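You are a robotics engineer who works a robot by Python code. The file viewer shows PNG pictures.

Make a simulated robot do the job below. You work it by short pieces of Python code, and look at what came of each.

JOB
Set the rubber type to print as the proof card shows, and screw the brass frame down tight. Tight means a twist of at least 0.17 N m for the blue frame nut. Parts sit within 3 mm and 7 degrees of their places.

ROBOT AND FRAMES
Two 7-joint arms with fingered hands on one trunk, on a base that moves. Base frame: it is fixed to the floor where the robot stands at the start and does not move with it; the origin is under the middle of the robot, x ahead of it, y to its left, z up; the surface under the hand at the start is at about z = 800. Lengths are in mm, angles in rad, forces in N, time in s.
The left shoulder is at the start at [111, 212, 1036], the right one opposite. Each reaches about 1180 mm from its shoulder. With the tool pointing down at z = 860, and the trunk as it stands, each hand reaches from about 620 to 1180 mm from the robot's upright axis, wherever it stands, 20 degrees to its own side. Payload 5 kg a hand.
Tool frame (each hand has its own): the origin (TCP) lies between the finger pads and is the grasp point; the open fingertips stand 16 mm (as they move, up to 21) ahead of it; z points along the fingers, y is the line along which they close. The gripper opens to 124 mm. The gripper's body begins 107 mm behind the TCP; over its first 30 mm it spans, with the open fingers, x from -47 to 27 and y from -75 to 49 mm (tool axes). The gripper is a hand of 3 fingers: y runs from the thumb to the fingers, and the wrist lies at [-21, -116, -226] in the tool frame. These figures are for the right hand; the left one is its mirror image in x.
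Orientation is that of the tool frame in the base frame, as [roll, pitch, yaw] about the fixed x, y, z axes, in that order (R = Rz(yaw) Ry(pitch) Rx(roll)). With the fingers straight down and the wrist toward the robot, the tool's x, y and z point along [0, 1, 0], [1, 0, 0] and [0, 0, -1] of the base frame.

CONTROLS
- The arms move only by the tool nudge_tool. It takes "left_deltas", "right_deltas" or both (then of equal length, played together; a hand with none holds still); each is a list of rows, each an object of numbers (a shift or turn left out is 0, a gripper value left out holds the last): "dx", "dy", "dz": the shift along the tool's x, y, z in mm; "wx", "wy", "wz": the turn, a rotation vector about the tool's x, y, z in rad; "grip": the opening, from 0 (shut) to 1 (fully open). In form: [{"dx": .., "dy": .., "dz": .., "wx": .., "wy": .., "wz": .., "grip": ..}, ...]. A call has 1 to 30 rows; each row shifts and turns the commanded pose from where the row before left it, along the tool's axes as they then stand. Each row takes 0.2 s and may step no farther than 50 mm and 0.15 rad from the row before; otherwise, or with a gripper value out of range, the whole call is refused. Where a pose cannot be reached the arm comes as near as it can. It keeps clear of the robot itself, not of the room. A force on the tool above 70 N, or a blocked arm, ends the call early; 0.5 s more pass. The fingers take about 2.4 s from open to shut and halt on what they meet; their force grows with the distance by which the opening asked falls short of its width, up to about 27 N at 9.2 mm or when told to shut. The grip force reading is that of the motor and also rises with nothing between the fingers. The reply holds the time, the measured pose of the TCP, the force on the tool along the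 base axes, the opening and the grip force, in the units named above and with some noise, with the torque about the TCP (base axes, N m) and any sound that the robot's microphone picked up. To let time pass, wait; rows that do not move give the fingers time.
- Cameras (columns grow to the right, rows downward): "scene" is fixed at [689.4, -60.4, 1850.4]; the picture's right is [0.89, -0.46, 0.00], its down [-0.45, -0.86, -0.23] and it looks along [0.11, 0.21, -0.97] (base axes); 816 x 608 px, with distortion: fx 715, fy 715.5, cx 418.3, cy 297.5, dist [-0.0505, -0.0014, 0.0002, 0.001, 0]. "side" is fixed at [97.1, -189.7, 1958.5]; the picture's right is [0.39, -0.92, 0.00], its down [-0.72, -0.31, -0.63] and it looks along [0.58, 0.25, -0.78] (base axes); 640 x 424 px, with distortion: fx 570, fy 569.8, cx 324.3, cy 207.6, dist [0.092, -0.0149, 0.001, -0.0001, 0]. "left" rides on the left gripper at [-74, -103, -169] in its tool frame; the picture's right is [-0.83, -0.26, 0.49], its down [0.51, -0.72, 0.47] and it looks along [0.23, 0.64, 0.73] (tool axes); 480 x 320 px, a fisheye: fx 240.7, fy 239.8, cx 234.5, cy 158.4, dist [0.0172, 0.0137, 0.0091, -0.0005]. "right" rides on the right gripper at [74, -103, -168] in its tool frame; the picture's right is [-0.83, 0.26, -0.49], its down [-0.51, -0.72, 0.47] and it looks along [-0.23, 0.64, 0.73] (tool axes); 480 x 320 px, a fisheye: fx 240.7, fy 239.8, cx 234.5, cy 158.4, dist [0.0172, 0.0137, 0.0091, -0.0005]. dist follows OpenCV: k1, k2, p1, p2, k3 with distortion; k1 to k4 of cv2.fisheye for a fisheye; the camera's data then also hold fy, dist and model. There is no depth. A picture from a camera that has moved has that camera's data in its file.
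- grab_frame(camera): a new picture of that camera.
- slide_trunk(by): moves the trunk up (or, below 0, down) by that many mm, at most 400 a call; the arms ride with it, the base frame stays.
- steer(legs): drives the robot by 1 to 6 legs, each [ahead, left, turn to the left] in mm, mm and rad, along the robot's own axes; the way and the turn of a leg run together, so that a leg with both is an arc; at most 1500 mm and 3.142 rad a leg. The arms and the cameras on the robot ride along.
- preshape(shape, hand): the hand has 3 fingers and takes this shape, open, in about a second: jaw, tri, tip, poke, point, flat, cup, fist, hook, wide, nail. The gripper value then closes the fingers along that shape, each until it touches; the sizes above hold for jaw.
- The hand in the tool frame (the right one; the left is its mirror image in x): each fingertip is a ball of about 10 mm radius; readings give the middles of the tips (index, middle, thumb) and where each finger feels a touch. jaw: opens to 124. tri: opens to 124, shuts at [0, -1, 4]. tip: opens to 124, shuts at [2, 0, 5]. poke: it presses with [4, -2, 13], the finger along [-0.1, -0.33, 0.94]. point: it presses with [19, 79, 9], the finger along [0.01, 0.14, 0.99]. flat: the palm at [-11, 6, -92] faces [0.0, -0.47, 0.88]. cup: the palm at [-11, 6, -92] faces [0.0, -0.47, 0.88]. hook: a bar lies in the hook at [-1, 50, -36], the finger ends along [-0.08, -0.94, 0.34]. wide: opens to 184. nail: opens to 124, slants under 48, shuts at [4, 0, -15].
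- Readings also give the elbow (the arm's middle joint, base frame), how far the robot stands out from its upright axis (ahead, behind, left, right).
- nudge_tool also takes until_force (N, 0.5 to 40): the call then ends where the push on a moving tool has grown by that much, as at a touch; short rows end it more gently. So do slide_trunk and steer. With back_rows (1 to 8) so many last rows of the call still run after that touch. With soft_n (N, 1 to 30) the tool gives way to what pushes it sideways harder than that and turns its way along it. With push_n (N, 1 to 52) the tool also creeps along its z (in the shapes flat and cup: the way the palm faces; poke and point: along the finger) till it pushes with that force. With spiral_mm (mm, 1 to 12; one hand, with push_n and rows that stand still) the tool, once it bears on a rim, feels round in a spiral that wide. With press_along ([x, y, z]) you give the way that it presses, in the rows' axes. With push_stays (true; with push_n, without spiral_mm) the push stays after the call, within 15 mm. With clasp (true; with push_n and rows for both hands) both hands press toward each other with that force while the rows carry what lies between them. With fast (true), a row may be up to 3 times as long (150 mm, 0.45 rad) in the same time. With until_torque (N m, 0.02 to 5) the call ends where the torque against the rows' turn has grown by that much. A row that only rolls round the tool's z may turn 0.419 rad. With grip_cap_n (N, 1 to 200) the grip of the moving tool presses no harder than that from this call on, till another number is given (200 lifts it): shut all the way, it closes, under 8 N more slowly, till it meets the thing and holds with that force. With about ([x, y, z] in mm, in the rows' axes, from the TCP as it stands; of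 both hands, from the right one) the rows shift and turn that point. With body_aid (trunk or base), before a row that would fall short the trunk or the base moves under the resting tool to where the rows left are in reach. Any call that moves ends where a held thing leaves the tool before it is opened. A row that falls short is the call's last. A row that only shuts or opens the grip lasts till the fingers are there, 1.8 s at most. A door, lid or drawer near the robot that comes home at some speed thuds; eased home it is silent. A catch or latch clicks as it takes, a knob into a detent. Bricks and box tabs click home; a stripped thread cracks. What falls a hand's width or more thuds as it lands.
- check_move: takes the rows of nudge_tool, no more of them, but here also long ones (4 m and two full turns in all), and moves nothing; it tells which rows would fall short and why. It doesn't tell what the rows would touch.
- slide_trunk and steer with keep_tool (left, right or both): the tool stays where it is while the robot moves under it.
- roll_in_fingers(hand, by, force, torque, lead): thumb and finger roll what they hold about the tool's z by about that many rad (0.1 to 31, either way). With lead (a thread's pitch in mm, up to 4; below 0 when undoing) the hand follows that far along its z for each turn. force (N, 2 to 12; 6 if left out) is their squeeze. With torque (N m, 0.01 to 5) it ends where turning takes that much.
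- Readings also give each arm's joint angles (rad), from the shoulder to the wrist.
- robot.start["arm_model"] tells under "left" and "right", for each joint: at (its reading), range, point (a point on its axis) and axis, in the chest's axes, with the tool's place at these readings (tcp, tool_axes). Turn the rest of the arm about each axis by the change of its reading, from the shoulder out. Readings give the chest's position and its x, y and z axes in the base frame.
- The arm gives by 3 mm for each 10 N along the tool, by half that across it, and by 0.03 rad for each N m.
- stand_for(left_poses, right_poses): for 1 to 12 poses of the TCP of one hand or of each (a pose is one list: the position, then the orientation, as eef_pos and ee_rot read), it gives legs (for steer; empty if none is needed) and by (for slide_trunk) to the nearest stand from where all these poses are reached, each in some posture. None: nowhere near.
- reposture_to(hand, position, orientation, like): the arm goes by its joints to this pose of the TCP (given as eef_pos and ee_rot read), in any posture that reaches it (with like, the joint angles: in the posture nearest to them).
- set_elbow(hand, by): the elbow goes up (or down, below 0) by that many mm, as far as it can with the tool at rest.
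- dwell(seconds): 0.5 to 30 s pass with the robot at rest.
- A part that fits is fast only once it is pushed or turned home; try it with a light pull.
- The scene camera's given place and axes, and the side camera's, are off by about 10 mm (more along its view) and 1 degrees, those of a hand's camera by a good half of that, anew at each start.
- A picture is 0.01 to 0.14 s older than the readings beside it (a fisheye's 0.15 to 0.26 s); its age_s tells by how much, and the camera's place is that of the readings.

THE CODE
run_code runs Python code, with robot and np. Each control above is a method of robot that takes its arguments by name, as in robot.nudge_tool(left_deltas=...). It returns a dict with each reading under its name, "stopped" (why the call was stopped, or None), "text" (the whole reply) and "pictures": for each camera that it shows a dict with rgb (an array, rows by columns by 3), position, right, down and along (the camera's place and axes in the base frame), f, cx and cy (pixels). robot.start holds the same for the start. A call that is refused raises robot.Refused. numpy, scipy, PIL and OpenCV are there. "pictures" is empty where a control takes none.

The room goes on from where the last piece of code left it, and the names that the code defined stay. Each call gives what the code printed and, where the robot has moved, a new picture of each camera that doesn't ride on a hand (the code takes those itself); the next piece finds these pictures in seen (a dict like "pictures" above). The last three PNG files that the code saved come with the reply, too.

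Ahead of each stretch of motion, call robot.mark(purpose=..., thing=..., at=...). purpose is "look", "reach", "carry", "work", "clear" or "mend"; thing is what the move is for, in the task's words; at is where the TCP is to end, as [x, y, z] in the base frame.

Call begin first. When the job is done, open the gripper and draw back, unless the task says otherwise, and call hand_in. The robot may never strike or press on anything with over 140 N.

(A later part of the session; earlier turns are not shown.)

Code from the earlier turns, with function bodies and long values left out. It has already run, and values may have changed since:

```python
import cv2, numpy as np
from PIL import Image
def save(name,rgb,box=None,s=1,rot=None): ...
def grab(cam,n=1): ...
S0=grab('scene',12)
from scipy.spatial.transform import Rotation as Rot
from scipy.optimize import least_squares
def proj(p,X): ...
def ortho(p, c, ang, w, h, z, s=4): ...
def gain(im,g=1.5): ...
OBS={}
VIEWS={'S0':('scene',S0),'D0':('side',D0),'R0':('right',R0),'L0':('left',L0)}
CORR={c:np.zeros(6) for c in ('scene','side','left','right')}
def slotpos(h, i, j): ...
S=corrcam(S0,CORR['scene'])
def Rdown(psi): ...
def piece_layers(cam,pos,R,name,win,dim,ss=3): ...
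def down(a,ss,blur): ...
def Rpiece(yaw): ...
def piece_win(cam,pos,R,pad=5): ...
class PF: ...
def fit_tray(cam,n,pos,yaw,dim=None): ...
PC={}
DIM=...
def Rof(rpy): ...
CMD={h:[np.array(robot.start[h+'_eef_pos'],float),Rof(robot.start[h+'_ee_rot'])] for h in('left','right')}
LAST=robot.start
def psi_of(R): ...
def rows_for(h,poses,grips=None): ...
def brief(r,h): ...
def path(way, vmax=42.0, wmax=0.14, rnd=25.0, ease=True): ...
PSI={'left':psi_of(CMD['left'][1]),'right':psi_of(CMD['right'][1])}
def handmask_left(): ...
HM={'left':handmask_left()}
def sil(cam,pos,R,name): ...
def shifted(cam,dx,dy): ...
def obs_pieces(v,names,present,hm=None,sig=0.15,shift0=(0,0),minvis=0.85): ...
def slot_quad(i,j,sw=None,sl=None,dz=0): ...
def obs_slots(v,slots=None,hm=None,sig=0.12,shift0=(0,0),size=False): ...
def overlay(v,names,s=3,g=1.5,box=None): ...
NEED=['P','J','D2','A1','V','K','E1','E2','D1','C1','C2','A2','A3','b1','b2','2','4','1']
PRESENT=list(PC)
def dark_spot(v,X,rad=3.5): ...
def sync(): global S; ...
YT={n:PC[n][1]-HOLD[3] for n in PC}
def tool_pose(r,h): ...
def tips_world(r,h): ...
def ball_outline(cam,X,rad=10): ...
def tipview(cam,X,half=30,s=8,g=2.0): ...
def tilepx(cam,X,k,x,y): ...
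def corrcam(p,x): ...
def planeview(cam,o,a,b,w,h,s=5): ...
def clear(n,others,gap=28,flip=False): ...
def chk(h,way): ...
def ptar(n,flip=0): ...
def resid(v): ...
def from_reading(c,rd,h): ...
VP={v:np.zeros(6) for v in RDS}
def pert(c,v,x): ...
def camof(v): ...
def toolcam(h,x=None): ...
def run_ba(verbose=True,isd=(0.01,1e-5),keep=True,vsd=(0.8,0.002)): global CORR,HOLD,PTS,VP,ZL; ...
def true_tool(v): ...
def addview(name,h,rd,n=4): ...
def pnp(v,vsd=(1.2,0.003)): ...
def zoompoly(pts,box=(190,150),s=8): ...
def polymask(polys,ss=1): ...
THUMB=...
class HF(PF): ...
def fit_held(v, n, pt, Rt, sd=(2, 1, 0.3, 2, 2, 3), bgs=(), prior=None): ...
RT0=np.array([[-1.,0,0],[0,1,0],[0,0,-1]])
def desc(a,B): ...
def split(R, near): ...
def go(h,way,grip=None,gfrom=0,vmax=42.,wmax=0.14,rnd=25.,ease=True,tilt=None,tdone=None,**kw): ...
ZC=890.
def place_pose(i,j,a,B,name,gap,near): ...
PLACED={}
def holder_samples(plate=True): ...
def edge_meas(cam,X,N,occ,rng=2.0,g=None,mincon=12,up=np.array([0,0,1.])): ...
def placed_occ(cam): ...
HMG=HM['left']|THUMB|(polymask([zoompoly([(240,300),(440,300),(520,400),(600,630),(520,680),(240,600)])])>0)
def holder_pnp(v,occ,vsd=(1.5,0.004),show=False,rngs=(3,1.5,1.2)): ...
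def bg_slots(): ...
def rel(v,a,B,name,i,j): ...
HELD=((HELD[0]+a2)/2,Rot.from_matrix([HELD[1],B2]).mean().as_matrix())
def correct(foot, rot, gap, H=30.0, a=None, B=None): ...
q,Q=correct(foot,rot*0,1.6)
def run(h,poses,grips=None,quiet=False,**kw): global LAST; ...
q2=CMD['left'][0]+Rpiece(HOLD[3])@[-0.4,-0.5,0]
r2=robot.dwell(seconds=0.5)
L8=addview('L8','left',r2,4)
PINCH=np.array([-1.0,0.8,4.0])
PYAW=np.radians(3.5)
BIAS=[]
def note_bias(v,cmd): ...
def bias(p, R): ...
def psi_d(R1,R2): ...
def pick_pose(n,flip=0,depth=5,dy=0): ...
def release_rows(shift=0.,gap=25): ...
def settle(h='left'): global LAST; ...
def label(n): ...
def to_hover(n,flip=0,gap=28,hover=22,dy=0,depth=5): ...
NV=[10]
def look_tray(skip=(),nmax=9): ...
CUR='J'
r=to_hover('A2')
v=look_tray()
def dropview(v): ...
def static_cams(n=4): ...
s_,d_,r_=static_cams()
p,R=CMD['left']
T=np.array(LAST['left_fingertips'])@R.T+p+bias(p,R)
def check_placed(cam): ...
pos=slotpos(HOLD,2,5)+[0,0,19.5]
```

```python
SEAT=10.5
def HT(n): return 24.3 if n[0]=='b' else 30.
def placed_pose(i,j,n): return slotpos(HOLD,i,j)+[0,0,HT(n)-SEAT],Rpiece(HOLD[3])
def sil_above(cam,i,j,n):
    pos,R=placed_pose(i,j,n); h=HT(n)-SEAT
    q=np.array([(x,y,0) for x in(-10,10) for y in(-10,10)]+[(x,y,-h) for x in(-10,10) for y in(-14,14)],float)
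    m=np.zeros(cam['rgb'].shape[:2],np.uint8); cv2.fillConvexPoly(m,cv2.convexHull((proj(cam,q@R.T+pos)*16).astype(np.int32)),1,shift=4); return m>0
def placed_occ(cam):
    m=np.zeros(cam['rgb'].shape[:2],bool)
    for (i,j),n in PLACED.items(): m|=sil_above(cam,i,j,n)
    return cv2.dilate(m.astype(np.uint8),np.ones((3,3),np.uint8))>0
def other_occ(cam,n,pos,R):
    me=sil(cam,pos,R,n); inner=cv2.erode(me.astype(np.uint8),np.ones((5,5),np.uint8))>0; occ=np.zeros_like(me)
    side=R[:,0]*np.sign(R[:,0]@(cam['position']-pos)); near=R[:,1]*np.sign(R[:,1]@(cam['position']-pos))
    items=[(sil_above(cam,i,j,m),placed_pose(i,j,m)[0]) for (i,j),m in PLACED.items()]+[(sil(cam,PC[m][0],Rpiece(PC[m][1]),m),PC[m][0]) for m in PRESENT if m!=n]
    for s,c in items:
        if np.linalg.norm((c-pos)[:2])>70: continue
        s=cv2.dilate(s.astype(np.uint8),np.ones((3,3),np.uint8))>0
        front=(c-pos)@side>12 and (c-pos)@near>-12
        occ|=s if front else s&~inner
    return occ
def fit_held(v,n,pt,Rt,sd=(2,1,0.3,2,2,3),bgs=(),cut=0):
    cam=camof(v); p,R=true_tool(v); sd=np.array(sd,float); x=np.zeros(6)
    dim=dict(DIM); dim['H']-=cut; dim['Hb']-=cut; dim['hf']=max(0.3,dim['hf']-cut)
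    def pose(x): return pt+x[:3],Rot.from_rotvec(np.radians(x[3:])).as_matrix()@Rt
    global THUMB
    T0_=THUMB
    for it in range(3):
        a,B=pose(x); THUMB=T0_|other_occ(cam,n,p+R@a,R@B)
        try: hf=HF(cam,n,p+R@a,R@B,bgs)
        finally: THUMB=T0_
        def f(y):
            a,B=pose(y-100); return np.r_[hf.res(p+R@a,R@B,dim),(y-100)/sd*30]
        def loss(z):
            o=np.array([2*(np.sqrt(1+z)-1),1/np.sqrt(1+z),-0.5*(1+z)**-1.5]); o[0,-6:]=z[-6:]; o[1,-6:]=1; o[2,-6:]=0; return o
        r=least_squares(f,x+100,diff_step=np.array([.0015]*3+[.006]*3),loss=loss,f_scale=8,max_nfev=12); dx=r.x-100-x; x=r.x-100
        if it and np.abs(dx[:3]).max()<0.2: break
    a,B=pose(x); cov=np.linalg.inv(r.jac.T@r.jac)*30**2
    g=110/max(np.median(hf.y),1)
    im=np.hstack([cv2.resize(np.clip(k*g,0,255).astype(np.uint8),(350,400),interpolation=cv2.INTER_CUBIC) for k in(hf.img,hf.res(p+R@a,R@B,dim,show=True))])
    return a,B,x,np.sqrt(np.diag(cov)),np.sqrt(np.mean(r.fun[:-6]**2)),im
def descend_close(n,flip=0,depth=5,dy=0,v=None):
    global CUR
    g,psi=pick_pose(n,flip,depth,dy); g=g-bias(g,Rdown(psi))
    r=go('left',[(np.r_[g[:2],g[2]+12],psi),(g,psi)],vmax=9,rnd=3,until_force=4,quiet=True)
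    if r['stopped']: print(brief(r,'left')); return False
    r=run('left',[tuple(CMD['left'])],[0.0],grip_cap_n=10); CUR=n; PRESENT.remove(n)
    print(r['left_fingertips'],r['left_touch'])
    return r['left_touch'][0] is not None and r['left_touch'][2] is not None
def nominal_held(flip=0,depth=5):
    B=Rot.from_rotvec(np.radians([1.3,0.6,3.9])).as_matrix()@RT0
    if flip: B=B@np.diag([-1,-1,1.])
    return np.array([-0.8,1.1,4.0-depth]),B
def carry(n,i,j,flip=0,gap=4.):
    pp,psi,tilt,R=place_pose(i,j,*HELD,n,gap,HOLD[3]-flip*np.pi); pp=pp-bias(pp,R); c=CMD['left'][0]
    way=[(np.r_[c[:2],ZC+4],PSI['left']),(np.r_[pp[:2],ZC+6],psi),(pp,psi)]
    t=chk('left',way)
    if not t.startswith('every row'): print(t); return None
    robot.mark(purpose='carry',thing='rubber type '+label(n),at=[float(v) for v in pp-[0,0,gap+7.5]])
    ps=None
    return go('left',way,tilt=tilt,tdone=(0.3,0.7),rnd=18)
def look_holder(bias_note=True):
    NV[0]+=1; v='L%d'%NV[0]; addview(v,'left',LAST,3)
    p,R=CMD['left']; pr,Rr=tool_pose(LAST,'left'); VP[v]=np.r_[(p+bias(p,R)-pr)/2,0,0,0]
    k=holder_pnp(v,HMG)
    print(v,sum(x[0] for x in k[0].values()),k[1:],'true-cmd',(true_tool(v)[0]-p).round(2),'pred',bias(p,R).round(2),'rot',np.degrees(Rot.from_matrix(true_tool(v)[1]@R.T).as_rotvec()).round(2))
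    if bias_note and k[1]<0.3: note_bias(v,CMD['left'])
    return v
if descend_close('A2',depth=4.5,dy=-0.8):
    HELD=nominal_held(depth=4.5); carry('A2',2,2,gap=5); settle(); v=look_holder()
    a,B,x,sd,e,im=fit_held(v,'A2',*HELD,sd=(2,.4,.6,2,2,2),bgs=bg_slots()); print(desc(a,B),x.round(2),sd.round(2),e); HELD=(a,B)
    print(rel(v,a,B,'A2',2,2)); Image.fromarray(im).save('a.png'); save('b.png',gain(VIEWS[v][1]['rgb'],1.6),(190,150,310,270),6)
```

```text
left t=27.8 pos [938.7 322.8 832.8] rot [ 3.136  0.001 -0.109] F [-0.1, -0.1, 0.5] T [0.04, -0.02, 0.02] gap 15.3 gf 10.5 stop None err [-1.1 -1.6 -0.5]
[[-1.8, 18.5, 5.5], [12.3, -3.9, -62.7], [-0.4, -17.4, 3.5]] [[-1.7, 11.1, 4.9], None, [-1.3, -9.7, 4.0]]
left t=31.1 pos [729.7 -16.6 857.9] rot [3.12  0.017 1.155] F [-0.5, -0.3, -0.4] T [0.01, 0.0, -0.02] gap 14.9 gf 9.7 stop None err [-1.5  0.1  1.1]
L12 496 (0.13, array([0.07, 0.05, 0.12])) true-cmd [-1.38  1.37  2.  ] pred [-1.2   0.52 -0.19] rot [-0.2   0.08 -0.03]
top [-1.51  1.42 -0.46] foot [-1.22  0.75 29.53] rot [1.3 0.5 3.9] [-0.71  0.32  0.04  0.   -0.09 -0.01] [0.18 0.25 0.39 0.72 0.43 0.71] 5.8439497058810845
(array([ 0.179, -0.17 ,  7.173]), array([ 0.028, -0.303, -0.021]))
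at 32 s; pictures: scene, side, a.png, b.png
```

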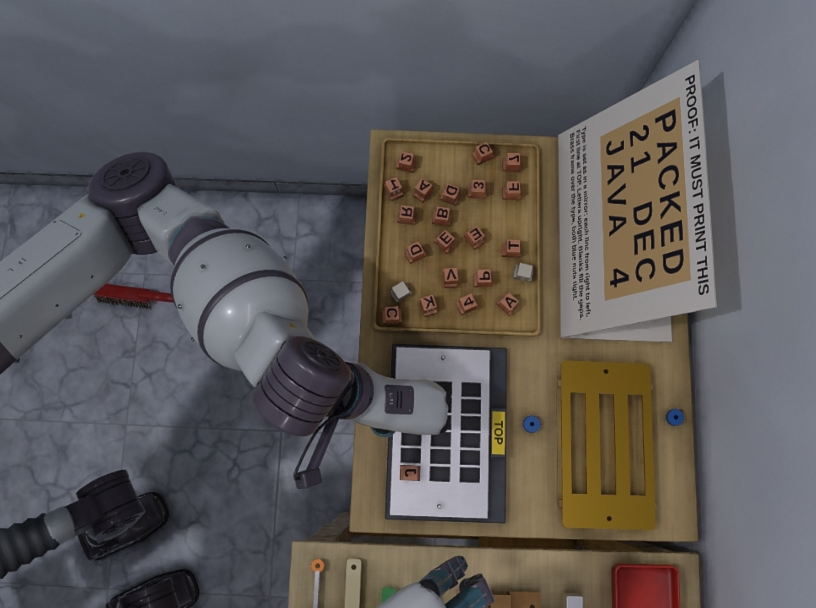

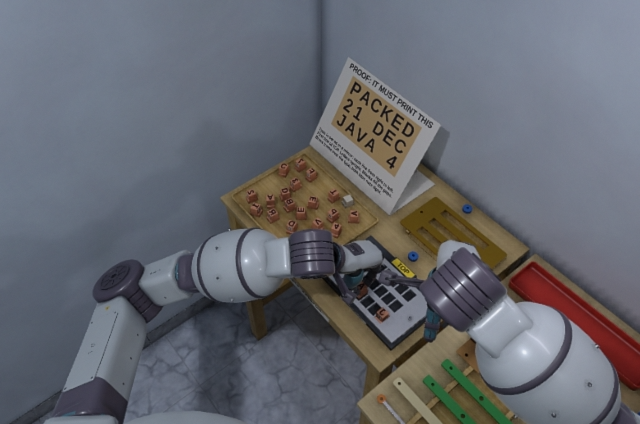

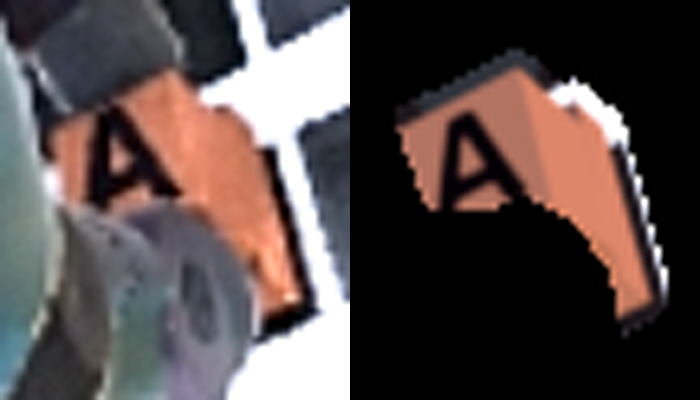

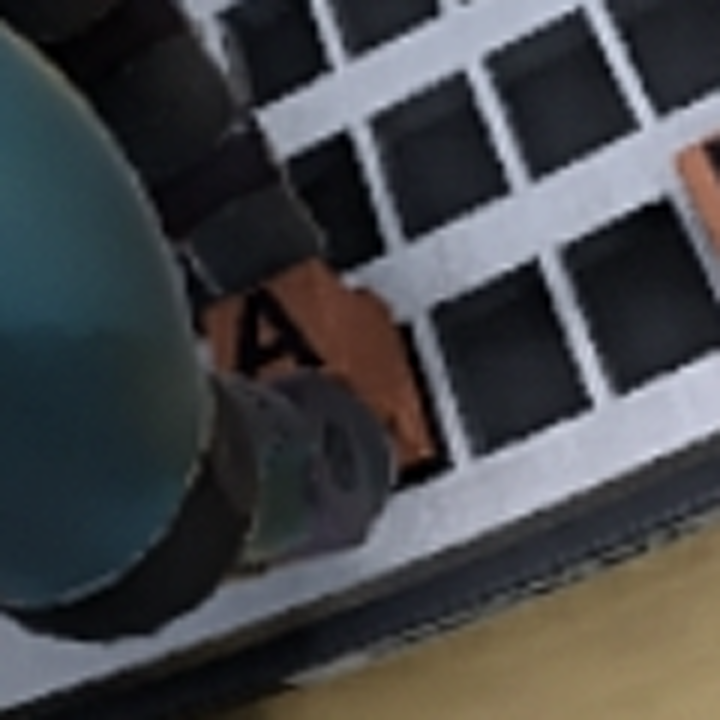

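```python
def insert(v,n,i,j,flip=0,depth=8.,force=7,wrel=0.6):
    foot,rot=rel(v,*HELD,n,i,j); H=HT(n)
    q1,Q1=correct(foot,rot*0.7,0,H)
    pp,psi,tilt,R=place_pose(i,j,*HELD,n,0,HOLD[3]-flip*np.pi); q2=pp-bias(pp,R)
    ft=HELD[0]+HELD[1]@[0,0,-H]
    f=wrel*(q1+Q1@ft)+(1-wrel)*(q2+R@ft); q=f-Q1@ft
    g0=CMD['left'][0][2]-q[2]; gs=[]; g=g0
    g=max(g-1.0,min(g,2.8)); gs.append(g)
    while g>-depth+1e-6:
        g=max(-depth,g-(2.2 if g>3.6 else 1.3 if g>-2 else 2.0)); gs.append(g)
    r=run('left',[(q+[0,0,g],Q1) for g in gs],until_force=force)
    return r
def verify(n,i,j):
    v=look_holder(False); foot,rot=rel(v,*HELD,n,i,j)
    a,B,x,sd,e,im=fit_held(v,n,*HELD,sd=(1.5,1,1,4,5,4),bgs=bg_slots(),cut=float(np.clip(-foot[2],0,9.7)))
    f2,r2=rel(v,a,B,n,i,j); print('in hand',x.round(1),'e',round(e,1),'foot',foot.round(1),f2.round(1),r2.round(1))
    Image.fromarray(np.hstack([im,cv2.resize(gain(VIEWS[v][1]['rgb'][160:260,200:300],1.5),(400,400),interpolation=cv2.INTER_CUBIC)])).save('v.png')
    return f2[2]<-4.5 and np.abs(f2[:2]).max()<1.8 and np.abs(r2).max()<5.5
r=insert(v,'A2',2,2); print(verify('A2',2,2))
```

```text
left t=34.1 pos [732.1 -16.9 849.4] rot [3.12  0.009 1.155] F [-1.5, 2.0, 2.2] T [0.0, 0.01, 0.01] gap 15.3 gf 9.8 stop stopped in row 10 (left hand): the force on the tool changed by as much as was asked; the commanded pose now lies on the row's line, as far along as the tool got err [ 0.8 -0.3  0. ]
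L13 474 (0.13, array([0.06, 0.04, 0.12])) true-cmd [-0.46  0.52  0.44] pred [-1.28  0.88  0.71] rot [ 0.1  -0.02 -0.05]
in hand [ 0.3 -0.3  1.  -1.   0.2 -0.2] e 6.4 foot [ 0.1  1.1 -1.8] [-0.3  1.3 -2.8] [1.  0.4 0.2]
False
at 34 s; pictures: scene, side, v.png
```

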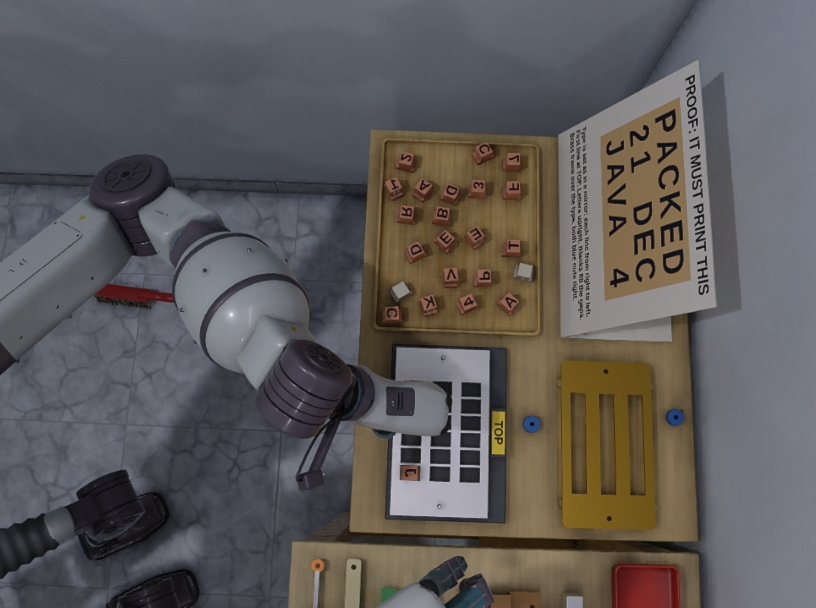

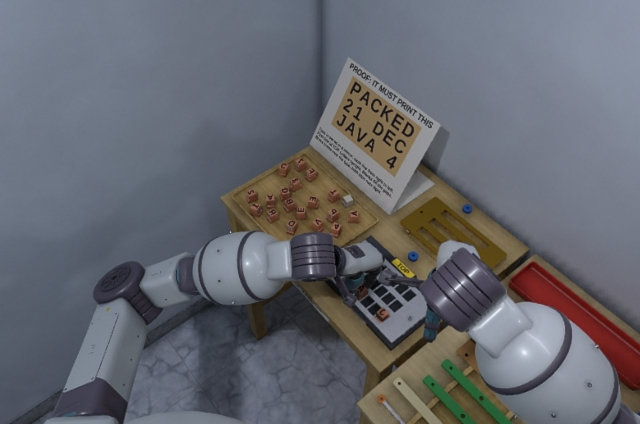

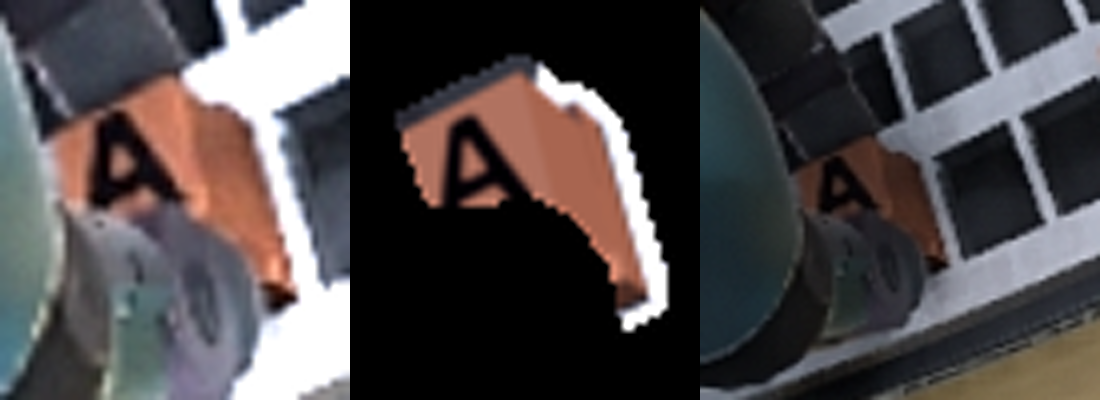

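```python
def push_on(v,n,i,j,depth=8.,gain_=1.0,force=7):
    foot,rot=rel(v,*HELD,n,i,j); p,Q=CMD['left']
    q=p-Rpiece(HOLD[3])@np.r_[foot[:2]*gain_,0]; rest=depth+foot[2]
    ds=[0,0.3]+list(np.linspace(0.3,rest,max(2,int(rest/1.6)+2))[1:])
    return run('left',[(q-[0,0,d],Q) for d in ds],until_force=force)
note_bias('L13',CMD['left'])
r=push_on('L13','A2',2,2,depth=8.5); print(verify('A2',2,2))
```

```text
left t=36.0 pos [731.4 -16.9 842.2] rot [3.12  0.009 1.154] F [0.1, 1.6, 1.5] T [0.01, 0.01, -0.01] gap 15.3 gf 9.9 stop None err [ 1.  -0.8 -0.5]
L14 465 (0.13, array([0.06, 0.04, 0.11])) true-cmd [-0.17 -0.41  0.27] pred [-1.03  0.78  0.63] rot [ 0.14 -0.07 -0.08]
in hand [ 0.1  0.1  0.8  0.3  1.  -0.3] e 6.9 foot [ 0.7  0.7 -8.7] [ 0.   0.6 -9.4] [-0.3  1.3  0.3]
True
at 36 s; pictures: scene, side, v.png
```

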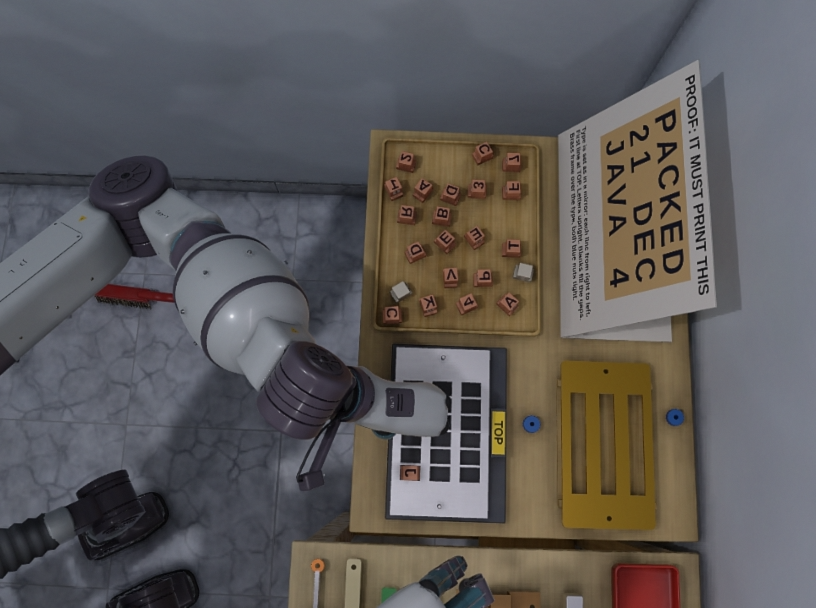

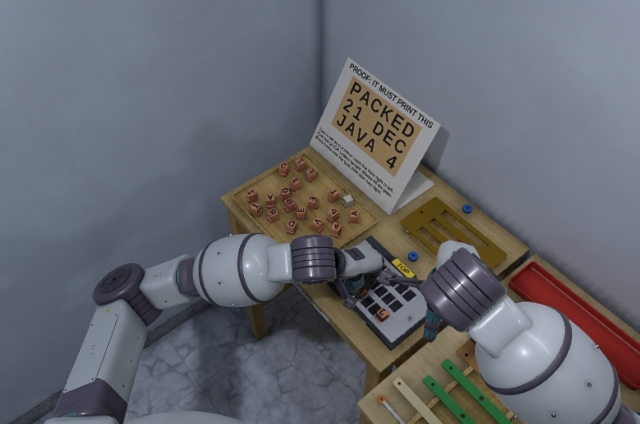

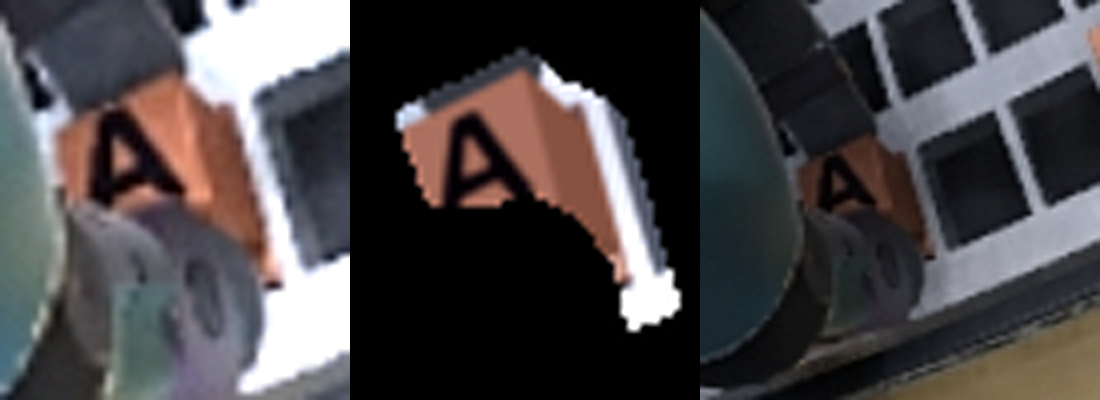

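```python
INS=[dict(h=np.array([-1.36,0.95,0.25]),s=np.array([-0.95,-0.1,0.3]),flip=0),dict(h=np.array([-1.38,1.37,2.0]),s=np.array([-0.2,-0.2,0.3]),flip=0)]
HOV=None
def ins_bias(hb,flip):
    L=[d for d in INS if d['flip']==flip]
    drift=np.mean([d['s']-d['h'] for d in (L or INS)],0)
    if not L: return hb+drift*[0.5,0.5,1]
    return 0.5*(hb+drift)+0.5*np.mean([d['s'] for d in L],0)
def insert(v,n,i,j,flip=0,depth=8.,force=8):
    global HOV
    foot,rot=rel(v,*HELD,n,i,j); H=HT(n); HOV=true_tool(v)[0]-CMD['left'][0]
    q1,Q1=correct(foot,rot*0.7,0,H)
    q=q1+HOV-ins_bias(HOV,flip)
    g=CMD['left'][0][2]-q[2]; gs=[]
    g=min(g,max(g-1.5,2.8)); gs.append(g)
    while g>-depth+1e-6:
        g=max(-depth,g-(2.2 if g>3.6 else 1.3 if g>-2 else 2.0)); gs.append(g)
    return run('left',[(q+[0,0,g],Q1) for g in gs],until_force=force)
def log_ins(flip):
    v='L%d'%NV[0]; s=true_tool(v)[0]-CMD['left'][0]-np.array(LAST['left_contact_force'])*[0.12,0.12,0.25]
    s[2]=np.clip(s[2],-0.5,1.0); INS.append(dict(h=HOV,s=s,flip=flip))
def moved_check(names=None):
    s=corrcam(grab('scene',2),CORR['scene']); out={}
    for n in names or PRESENT:
        x0,y0,x1,y1=piece_win(S,PC[n][0],Rpiece(PC[n][1]),0); m=sil(S,PC[n][0],Rpiece(PC[n][1]),n)[y0:y1,x0:x1]
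        a=S0['rgbf'][y0:y1,x0:x1][m].ravel(); b=s['rgbf'][y0:y1,x0:x1][m].ravel(); c=np.corrcoef(a,b)[0,1]
        if c<0.97: out[n]=round(c,2)
    return out
def measure_on_tray(n,flip=0,depth=5):
    global HELD
    v=look_tray(skip=(n,)); p,R=true_tool(v)
    if np.linalg.norm(p-CMD['left'][0])>4.5: print('view rejected'); dropview(v); HELD=nominal_held(flip,depth); return None
    note_bias(v,CMD['left'])
    a0=R.T@(PC[n][0]-p); B0=R.T@Rpiece(PC[n][1]); an,Bn=nominal_held(flip,depth)
    Bm=Rot.from_matrix([B0,Bn]).mean([1,2]).as_matrix()
    a,B,x,sd,e,im=fit_held(v,n,np.array([a0[0],an[1],a0[2]]),Bm,sd=(1,.6,.15,1.5,1.5,2))
    print('before',desc(a0,B0),'\nnow',desc(a,B),'e',round(e,1)); HELD=(a,B); Image.fromarray(im).save('t.png'); return v
def at_slot(n,i,j,flip=0,known=True):
    global HELD
    carry(n,i,j,flip,gap=3.5 if known else 5); settle(); v=look_holder()
    a,B,x,sd,e,im=fit_held(v,n,*HELD,sd=(.4,.3,.15,.8,.8,1) if known else (2,.4,.6,2,2,2),bgs=bg_slots()); print(desc(a,B),x.round(2),'e',round(e,1)); HELD=(a,B)
    print('foot',*rel(v,a,B,n,i,j)); Image.fromarray(im).save('h.png'); return v
release_rows(0,25); PLACED[2,2]='A2'
print(moved_check())
to_hover('b1',depth=3.5,hover=18)
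if descend_close('b1',depth=3.5):
    measure_on_tray('b1',depth=3.5); v=at_slot('b1',1,3)
```

```text
{'C2': np.float64(0.91)}
left t=40.2 pos [978.6 111.5 848.7] rot [-3.139  0.005  0.948] F [-0.1, -1.1, -0.1] T [-0.01, 0.01, 0.0] gap 26.1 gf 0.1 stop None err [-1.3  0.7 -2.4]
left t=42.0 pos [980.4 111.1 828.6] rot [3.142 0.004 0.949] F [0.4, 0.6, 0.6] T [0.0, 0.0, 0.0] gap 26.6 gf 0.1 stop stopped in row 5 (left hand): the force on the tool changed by as much as was asked; the commanded pose now lies on the row's line, as far along as the tool got
at 42 s; pictures: scene, side
```

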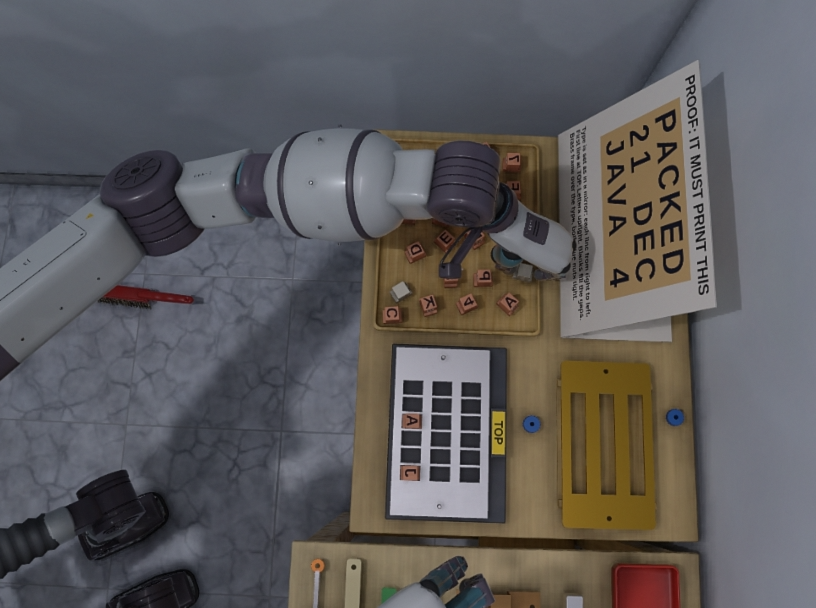

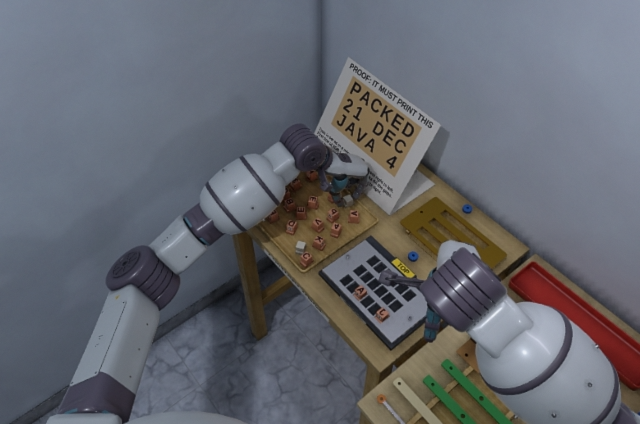

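```python
print(LAST['text'][:520]); print(CMD['left'][0],pick_pose('b1',0,3.5))
v=look_tray(); p,R=true_tool(v); print('b1 in tool',R.T@(PC['b1'][0]-p))
s_,d_,r_=static_cams()
save('a.png',gain(VIEWS[v][1]['rgb'],1.6),(120,40,380,290),5)
A=np.hstack([cv2.resize(gain(k['rgb'][50:345,480:730],1.3),None,fx=2.5,fy=2.5) for k in(S0,s_)]); Image.fromarray(A).save('b.png')
save('c.png',gain(r_['rgb'],1.6),(60,0,200,110),8)
```

```text
t: 42.0
left_eef_pos: [980.4, 111.1, 828.6]
left_ee_rot: [3.142, 0.004, 0.949]
left_contact_force: [0.4, 0.6, 0.6]
left_torque: [0.0, 0.0, 0.0]
left_finger_gap: 26.6
left_finger_force: 0.1
left_shape: tip
left_fingertips: [[-1.7, 23.9, 4.7], [12.7, -4.2, -57.0], [0.0, -23.4, 4.6]]
left_touch: [[-5.1, 26.5, 17.3], -, -]
left_joint angles: [1.915, 0.469, -0.904, 1.25, 1.124, -1.286, -0.028]
left_elbow: [533.7, 403.1, 911.4]
right_eef_pos: [628.6, -190.9, 1093.8]
right_ee_rot: [3.141, 0.0, 1.57]
right_contact_force: [
[979.949 110.769 828.6  ] (array([979.02 , 110.964, 827.756]), np.float64(-0.6246449535602443))
L15 pnp (3, np.float64(0.05834126132097324)) true-cmd [-0.06  0.14  0.47] pred [-0.93  0.19 -0.25] rot [-0.24  0.16  0.15]
b1 in tool [-1.454  0.058  1.825]
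at 42 s; pictures: a.png, b.png, c.png
```

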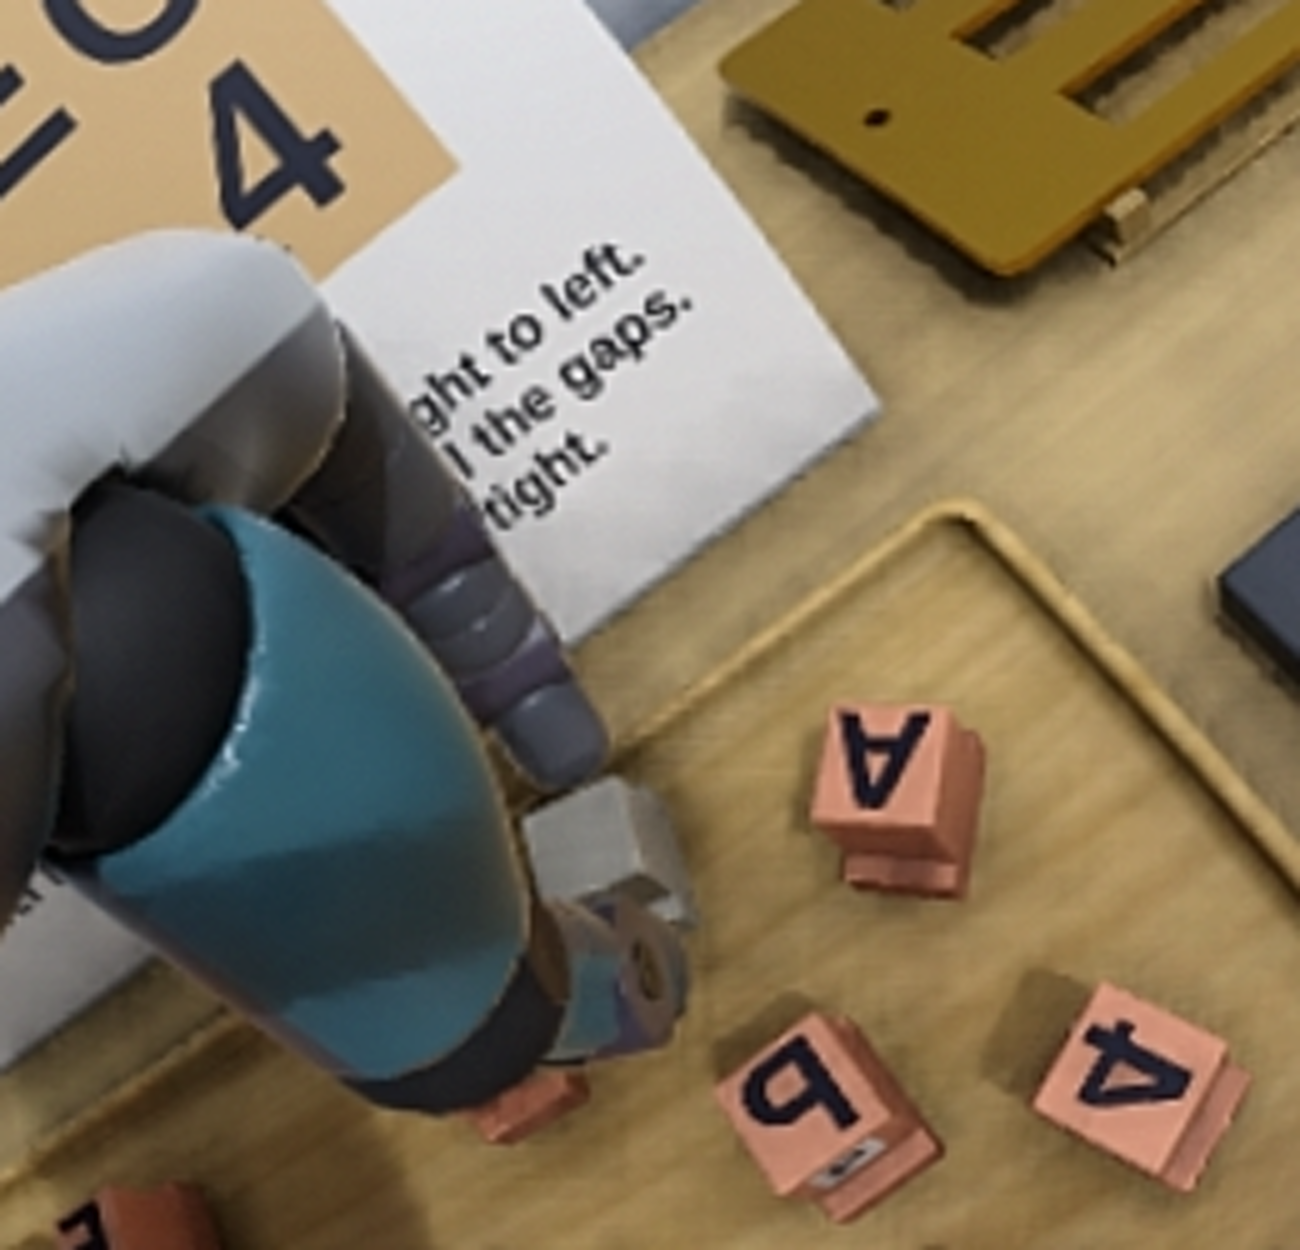

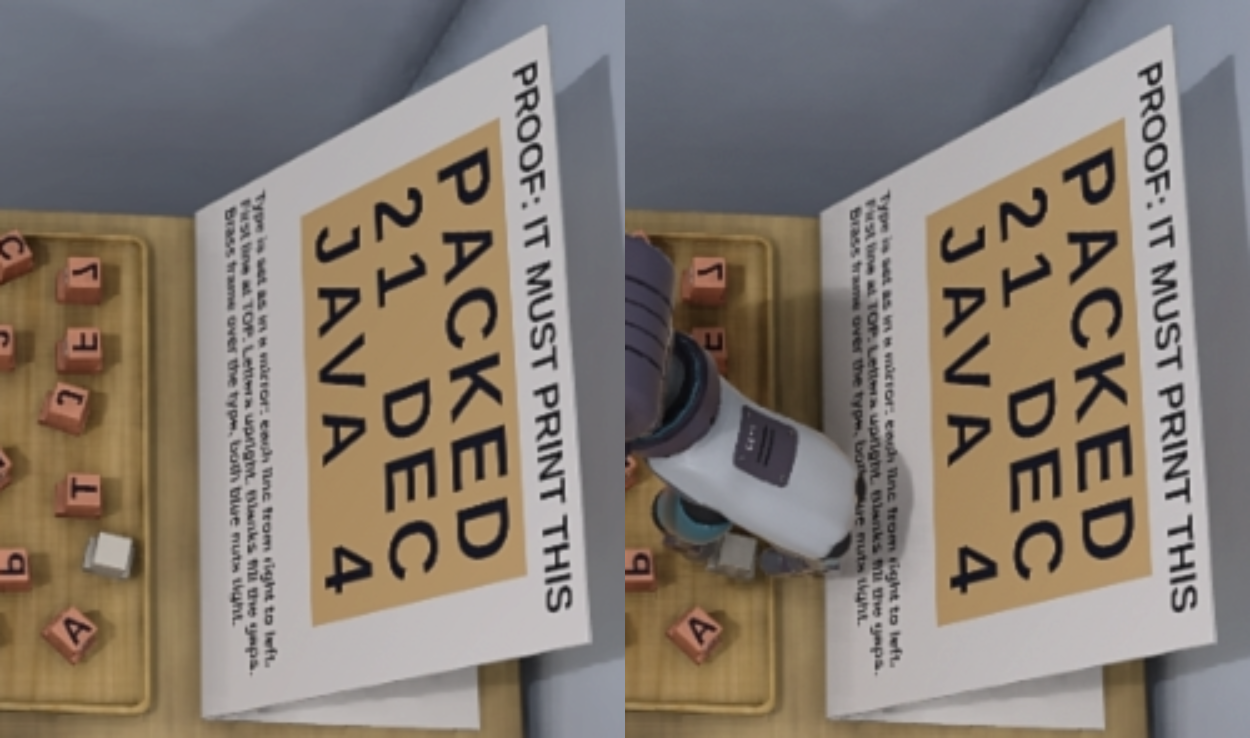

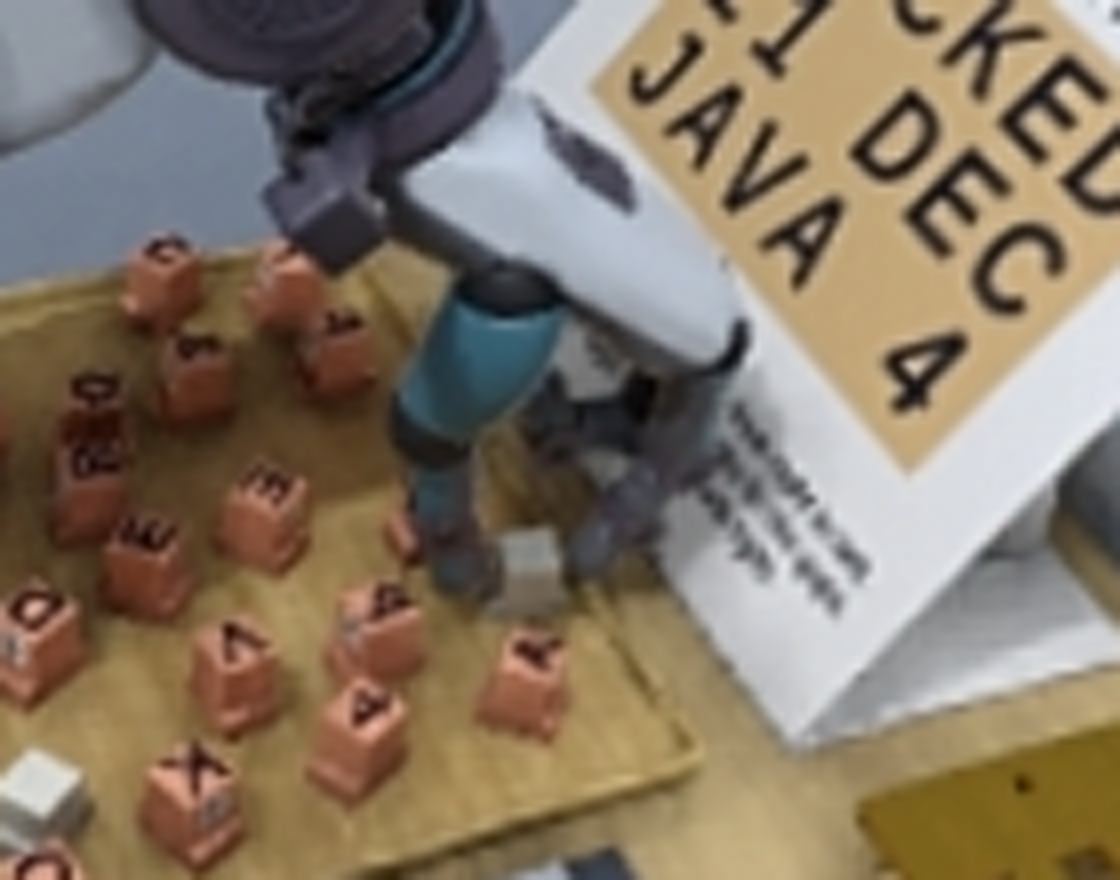

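```python
p,R=CMD['left']; q=p+R@[0,-0.7,1.8]
r=run('left',[(p,R),(q,R),(q,R),(q,R)],[21/124,None,None,0.0],grip_cap_n=10); print(r['left_fingertips'],r['left_touch'])
CUR='b1'; PRESENT.remove('b1')
v=measure_on_tray('b1',depth=4)
if r['left_touch'][0] is not None and r['left_touch'][2] is not None and HELD[0][2]<1.2:
    v=at_slot('b1',1,3)
```

```text
left t=43.8 pos [979.3 110.4 827.5] rot [-3.14   0.004  0.949] F [0.1, 0.0, -0.8] T [-0.05, 0.03, 0.03] gap 20.9 gf 10.0 stop None err [-0.1 -0.8  0.7]
[[-1.5, 18.0, 4.2], [12.1, -4.1, -65.0], [-0.5, -17.3, 2.9]] [[-2.4, 11.3, 4.1], None, [-1.0, -8.9, 3.0]]
L16 pnp (3, np.float64(0.04431399890147929)) true-cmd [-0.05 -0.16  0.88] pred [-0.93  0.19 -0.25] rot [-0.2   0.21  0.19]
before top [-1.22  0.58  0.43] foot [-1.07  0.6  30.43] rot [-0.   0.3  3.7] 
now top [-1.77  1.64  0.43] foot [-0.47  1.08 30.4 ] rot [1.1 2.5 3.4] e 5.3
left t=46.5 pos [755.7 -56.  852.1] rot [3.127 0.044 1.146] F [0.0, 0.0, -0.1] T [0.05, -0.01, -0.01] gap 18.4 gf 10.6 stop None err [-1.2  0.6  2.6]
L17 452 (0.13, array([0.04, 0.03, 0.05])) true-cmd [-1.1   1.41  3.53] pred [-0.94  0.74  0.75] rot [ 0.02  0.24 -0.04]
top [-2.32  0.47  0.68] foot [-1.58 -0.68 30.65] rot [2.2 1.3 4.2] [-0.55 -1.17  0.25  1.16 -1.1   0.78] e 10.9
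foot [ 0.63  -2.126  6.057] [-1.274 -1.245 -0.889]
at 47 s; pictures: scene, side, t.png, h.png
```

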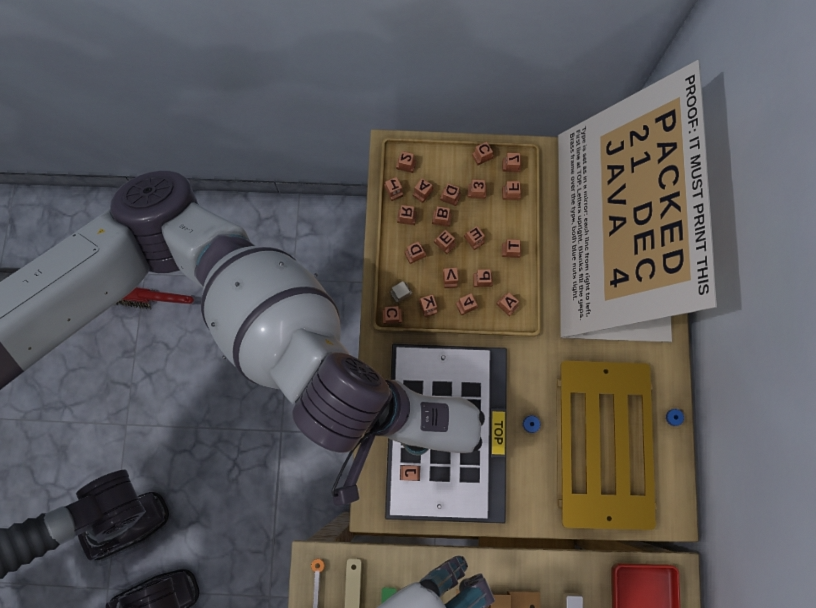

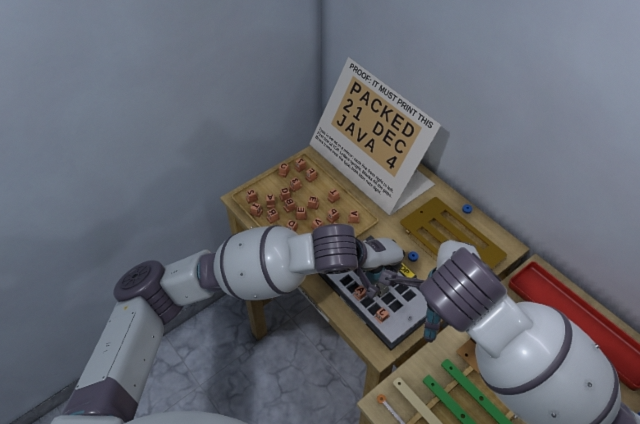

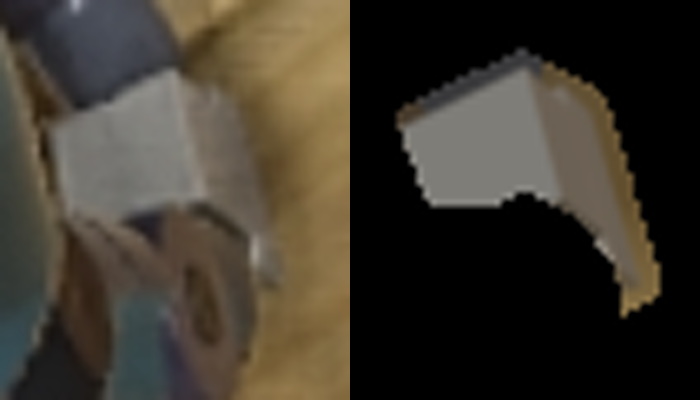

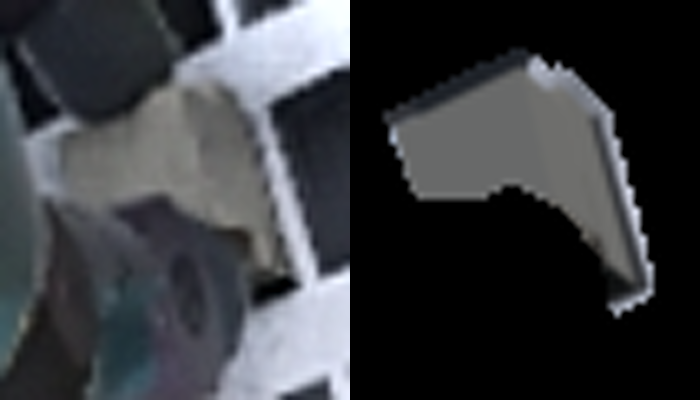

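```python
print(LAST['left_fingertips'],LAST['left_touch'],LAST['left_finger_gap'],LAST['left_finger_force'])
for z0 in(1,3,5):
    a,B,x,sd,e,im=fit_held(v,'b1',np.array([-1.8,1.1,z0]),nominal_held()[1],sd=(2,1,1.5,5,5,4),bgs=bg_slots()); print(desc(a,B),sd.round(2),'e',round(e,1),rel(v,a,B,'b1',1,3))
Image.fromarray(im).save('h.png')
Image.fromarray(np.hstack([cv2.resize(gain(VIEWS[k][1]['rgb'][170:250,205:285],g),None,fx=9,fy=9,interpolation=cv2.INTER_CUBIC) for k,g in(('L16',1.6),(v,2.0))])).save('a.png')
```

```text
[[-3.6, 18.0, 3.6], [11.9, -3.0, -71.6], [-0.6, -17.7, 3.2]] [[-1.5, 9.6, 5.4], None, [-1.1, -10.1, 7.3]] 17.9 9.3
top [-1.71 -0.34  4.95] foot [-1.64  2.75 34.79] rot [-5.9  0.4  5. ] [0.56 0.52 0.84 1.92 1.42 0.93] e 7.4 (array([0.587, 0.559, 1.934]), array([ 6.902, -1.929, -1.549]))
top [-1.36  0.21  6.07] foot [-1.31  3.24 35.92] rot [-5.8  0.3  5. ] [0.58 0.56 0.85 2.01 1.46 0.96] e 7.4 (array([0.281, 1.061, 0.795]), array([ 6.794, -1.987, -1.565]))
top [-1.14  0.53  6.86] foot [-1.15  4.19 36.64] rot [-7.   0.3  5.2] [0.58 0.52 0.83 1.89 1.46 0.97] e 7.3 (array([0.094, 1.887, 0.073]), array([ 8.018, -1.993, -1.754]))
at 47 s; pictures: h.png, a.png
```

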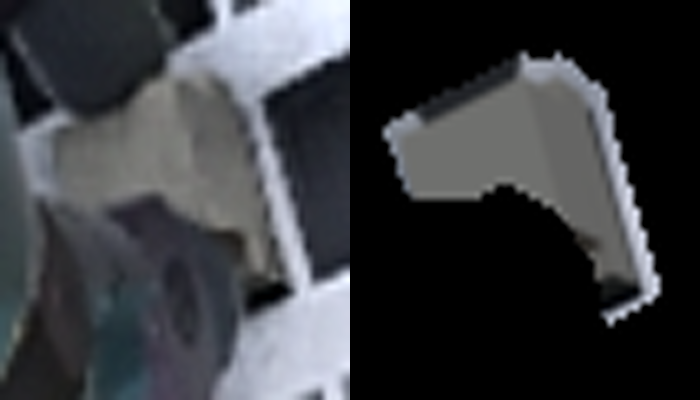

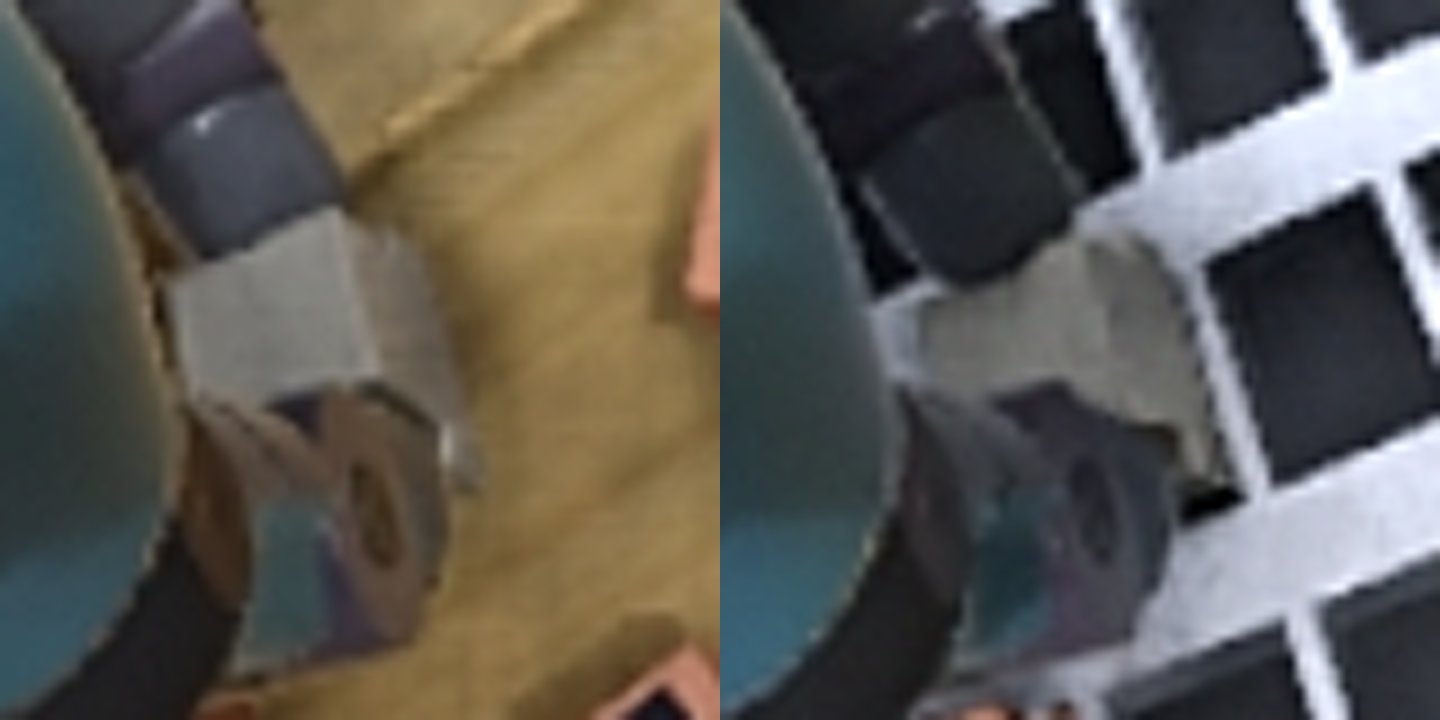

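```python
a,B,x,sd,e,im=fit_held(v,'b1',np.array([-1.8,0.2,5.2]),Rot.from_rotvec(np.radians([-6,0.3,5])).as_matrix()@RT0,sd=(2,.6,.6,3,3,3),bgs=bg_slots()); HELD=(a,B)
foot,rot=rel(v,a,B,'b1',1,3); print(desc(a,B),foot,rot)
HOV=true_tool(v)[0]-CMD['left'][0]; db=(HOV-ins_bias(HOV,0))
ps=[]
for k,(fr,g) in enumerate(((0.3,foot[2]),(0.6,foot[2]-0.3),(0.8,0.3),(0.85,-1),(0.85,-2.4),(0.85,-4),(0.85,-5.6),(0.85,-7),(0.85,-8))):
    q,Q=correct(foot,rot*fr,g,24.3); ps.append((q+db*min(1,(k+1)/4)*[0.6,0.6,1],Q))
r=run('left',ps,until_force=7); print(r['left_touch'])
print(verify('b1',1,3))
```

```text
top [-1.58 -0.23  5.61] foot [-1.53  4.2  35.28] rot [-8.5  0.5  5.6] [0.435 1.75  1.422] [ 9.495 -1.739 -2.066]
left t=49.5 pos [758.8 -57.6 848.6] rot [-3.021  0.009  1.176] F [-3.4, 1.1, 1.8] T [-0.04, 0.05, 0.01] gap 15.7 gf 4.8 stop stopped in row 9 (left hand): the force on the tool changed by as much as was asked; the commanded pose now lies on the row's line, as far along as the tool got err [ 0.4 -0.4  0. ]
[[-2.0, 8.0, 6.7], None, [-1.5, -10.0, 8.9]]
L18 442 (0.11, array([0.04, 0.03, 0.05])) true-cmd [-0.83  0.11  1.61] pred [-0.98  0.9   1.38] rot [-0.05 -0.09 -0.1 ]
in hand [ 0.1 -0.7  1.9 -5.4  0.6  0.4] e 6.4 foot [ 0.4  0.3 -1.7] [-0.   1.6 -3.3] [ 7.   0.9 -0.9]
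False
at 50 s; pictures: scene, side, v.png
```

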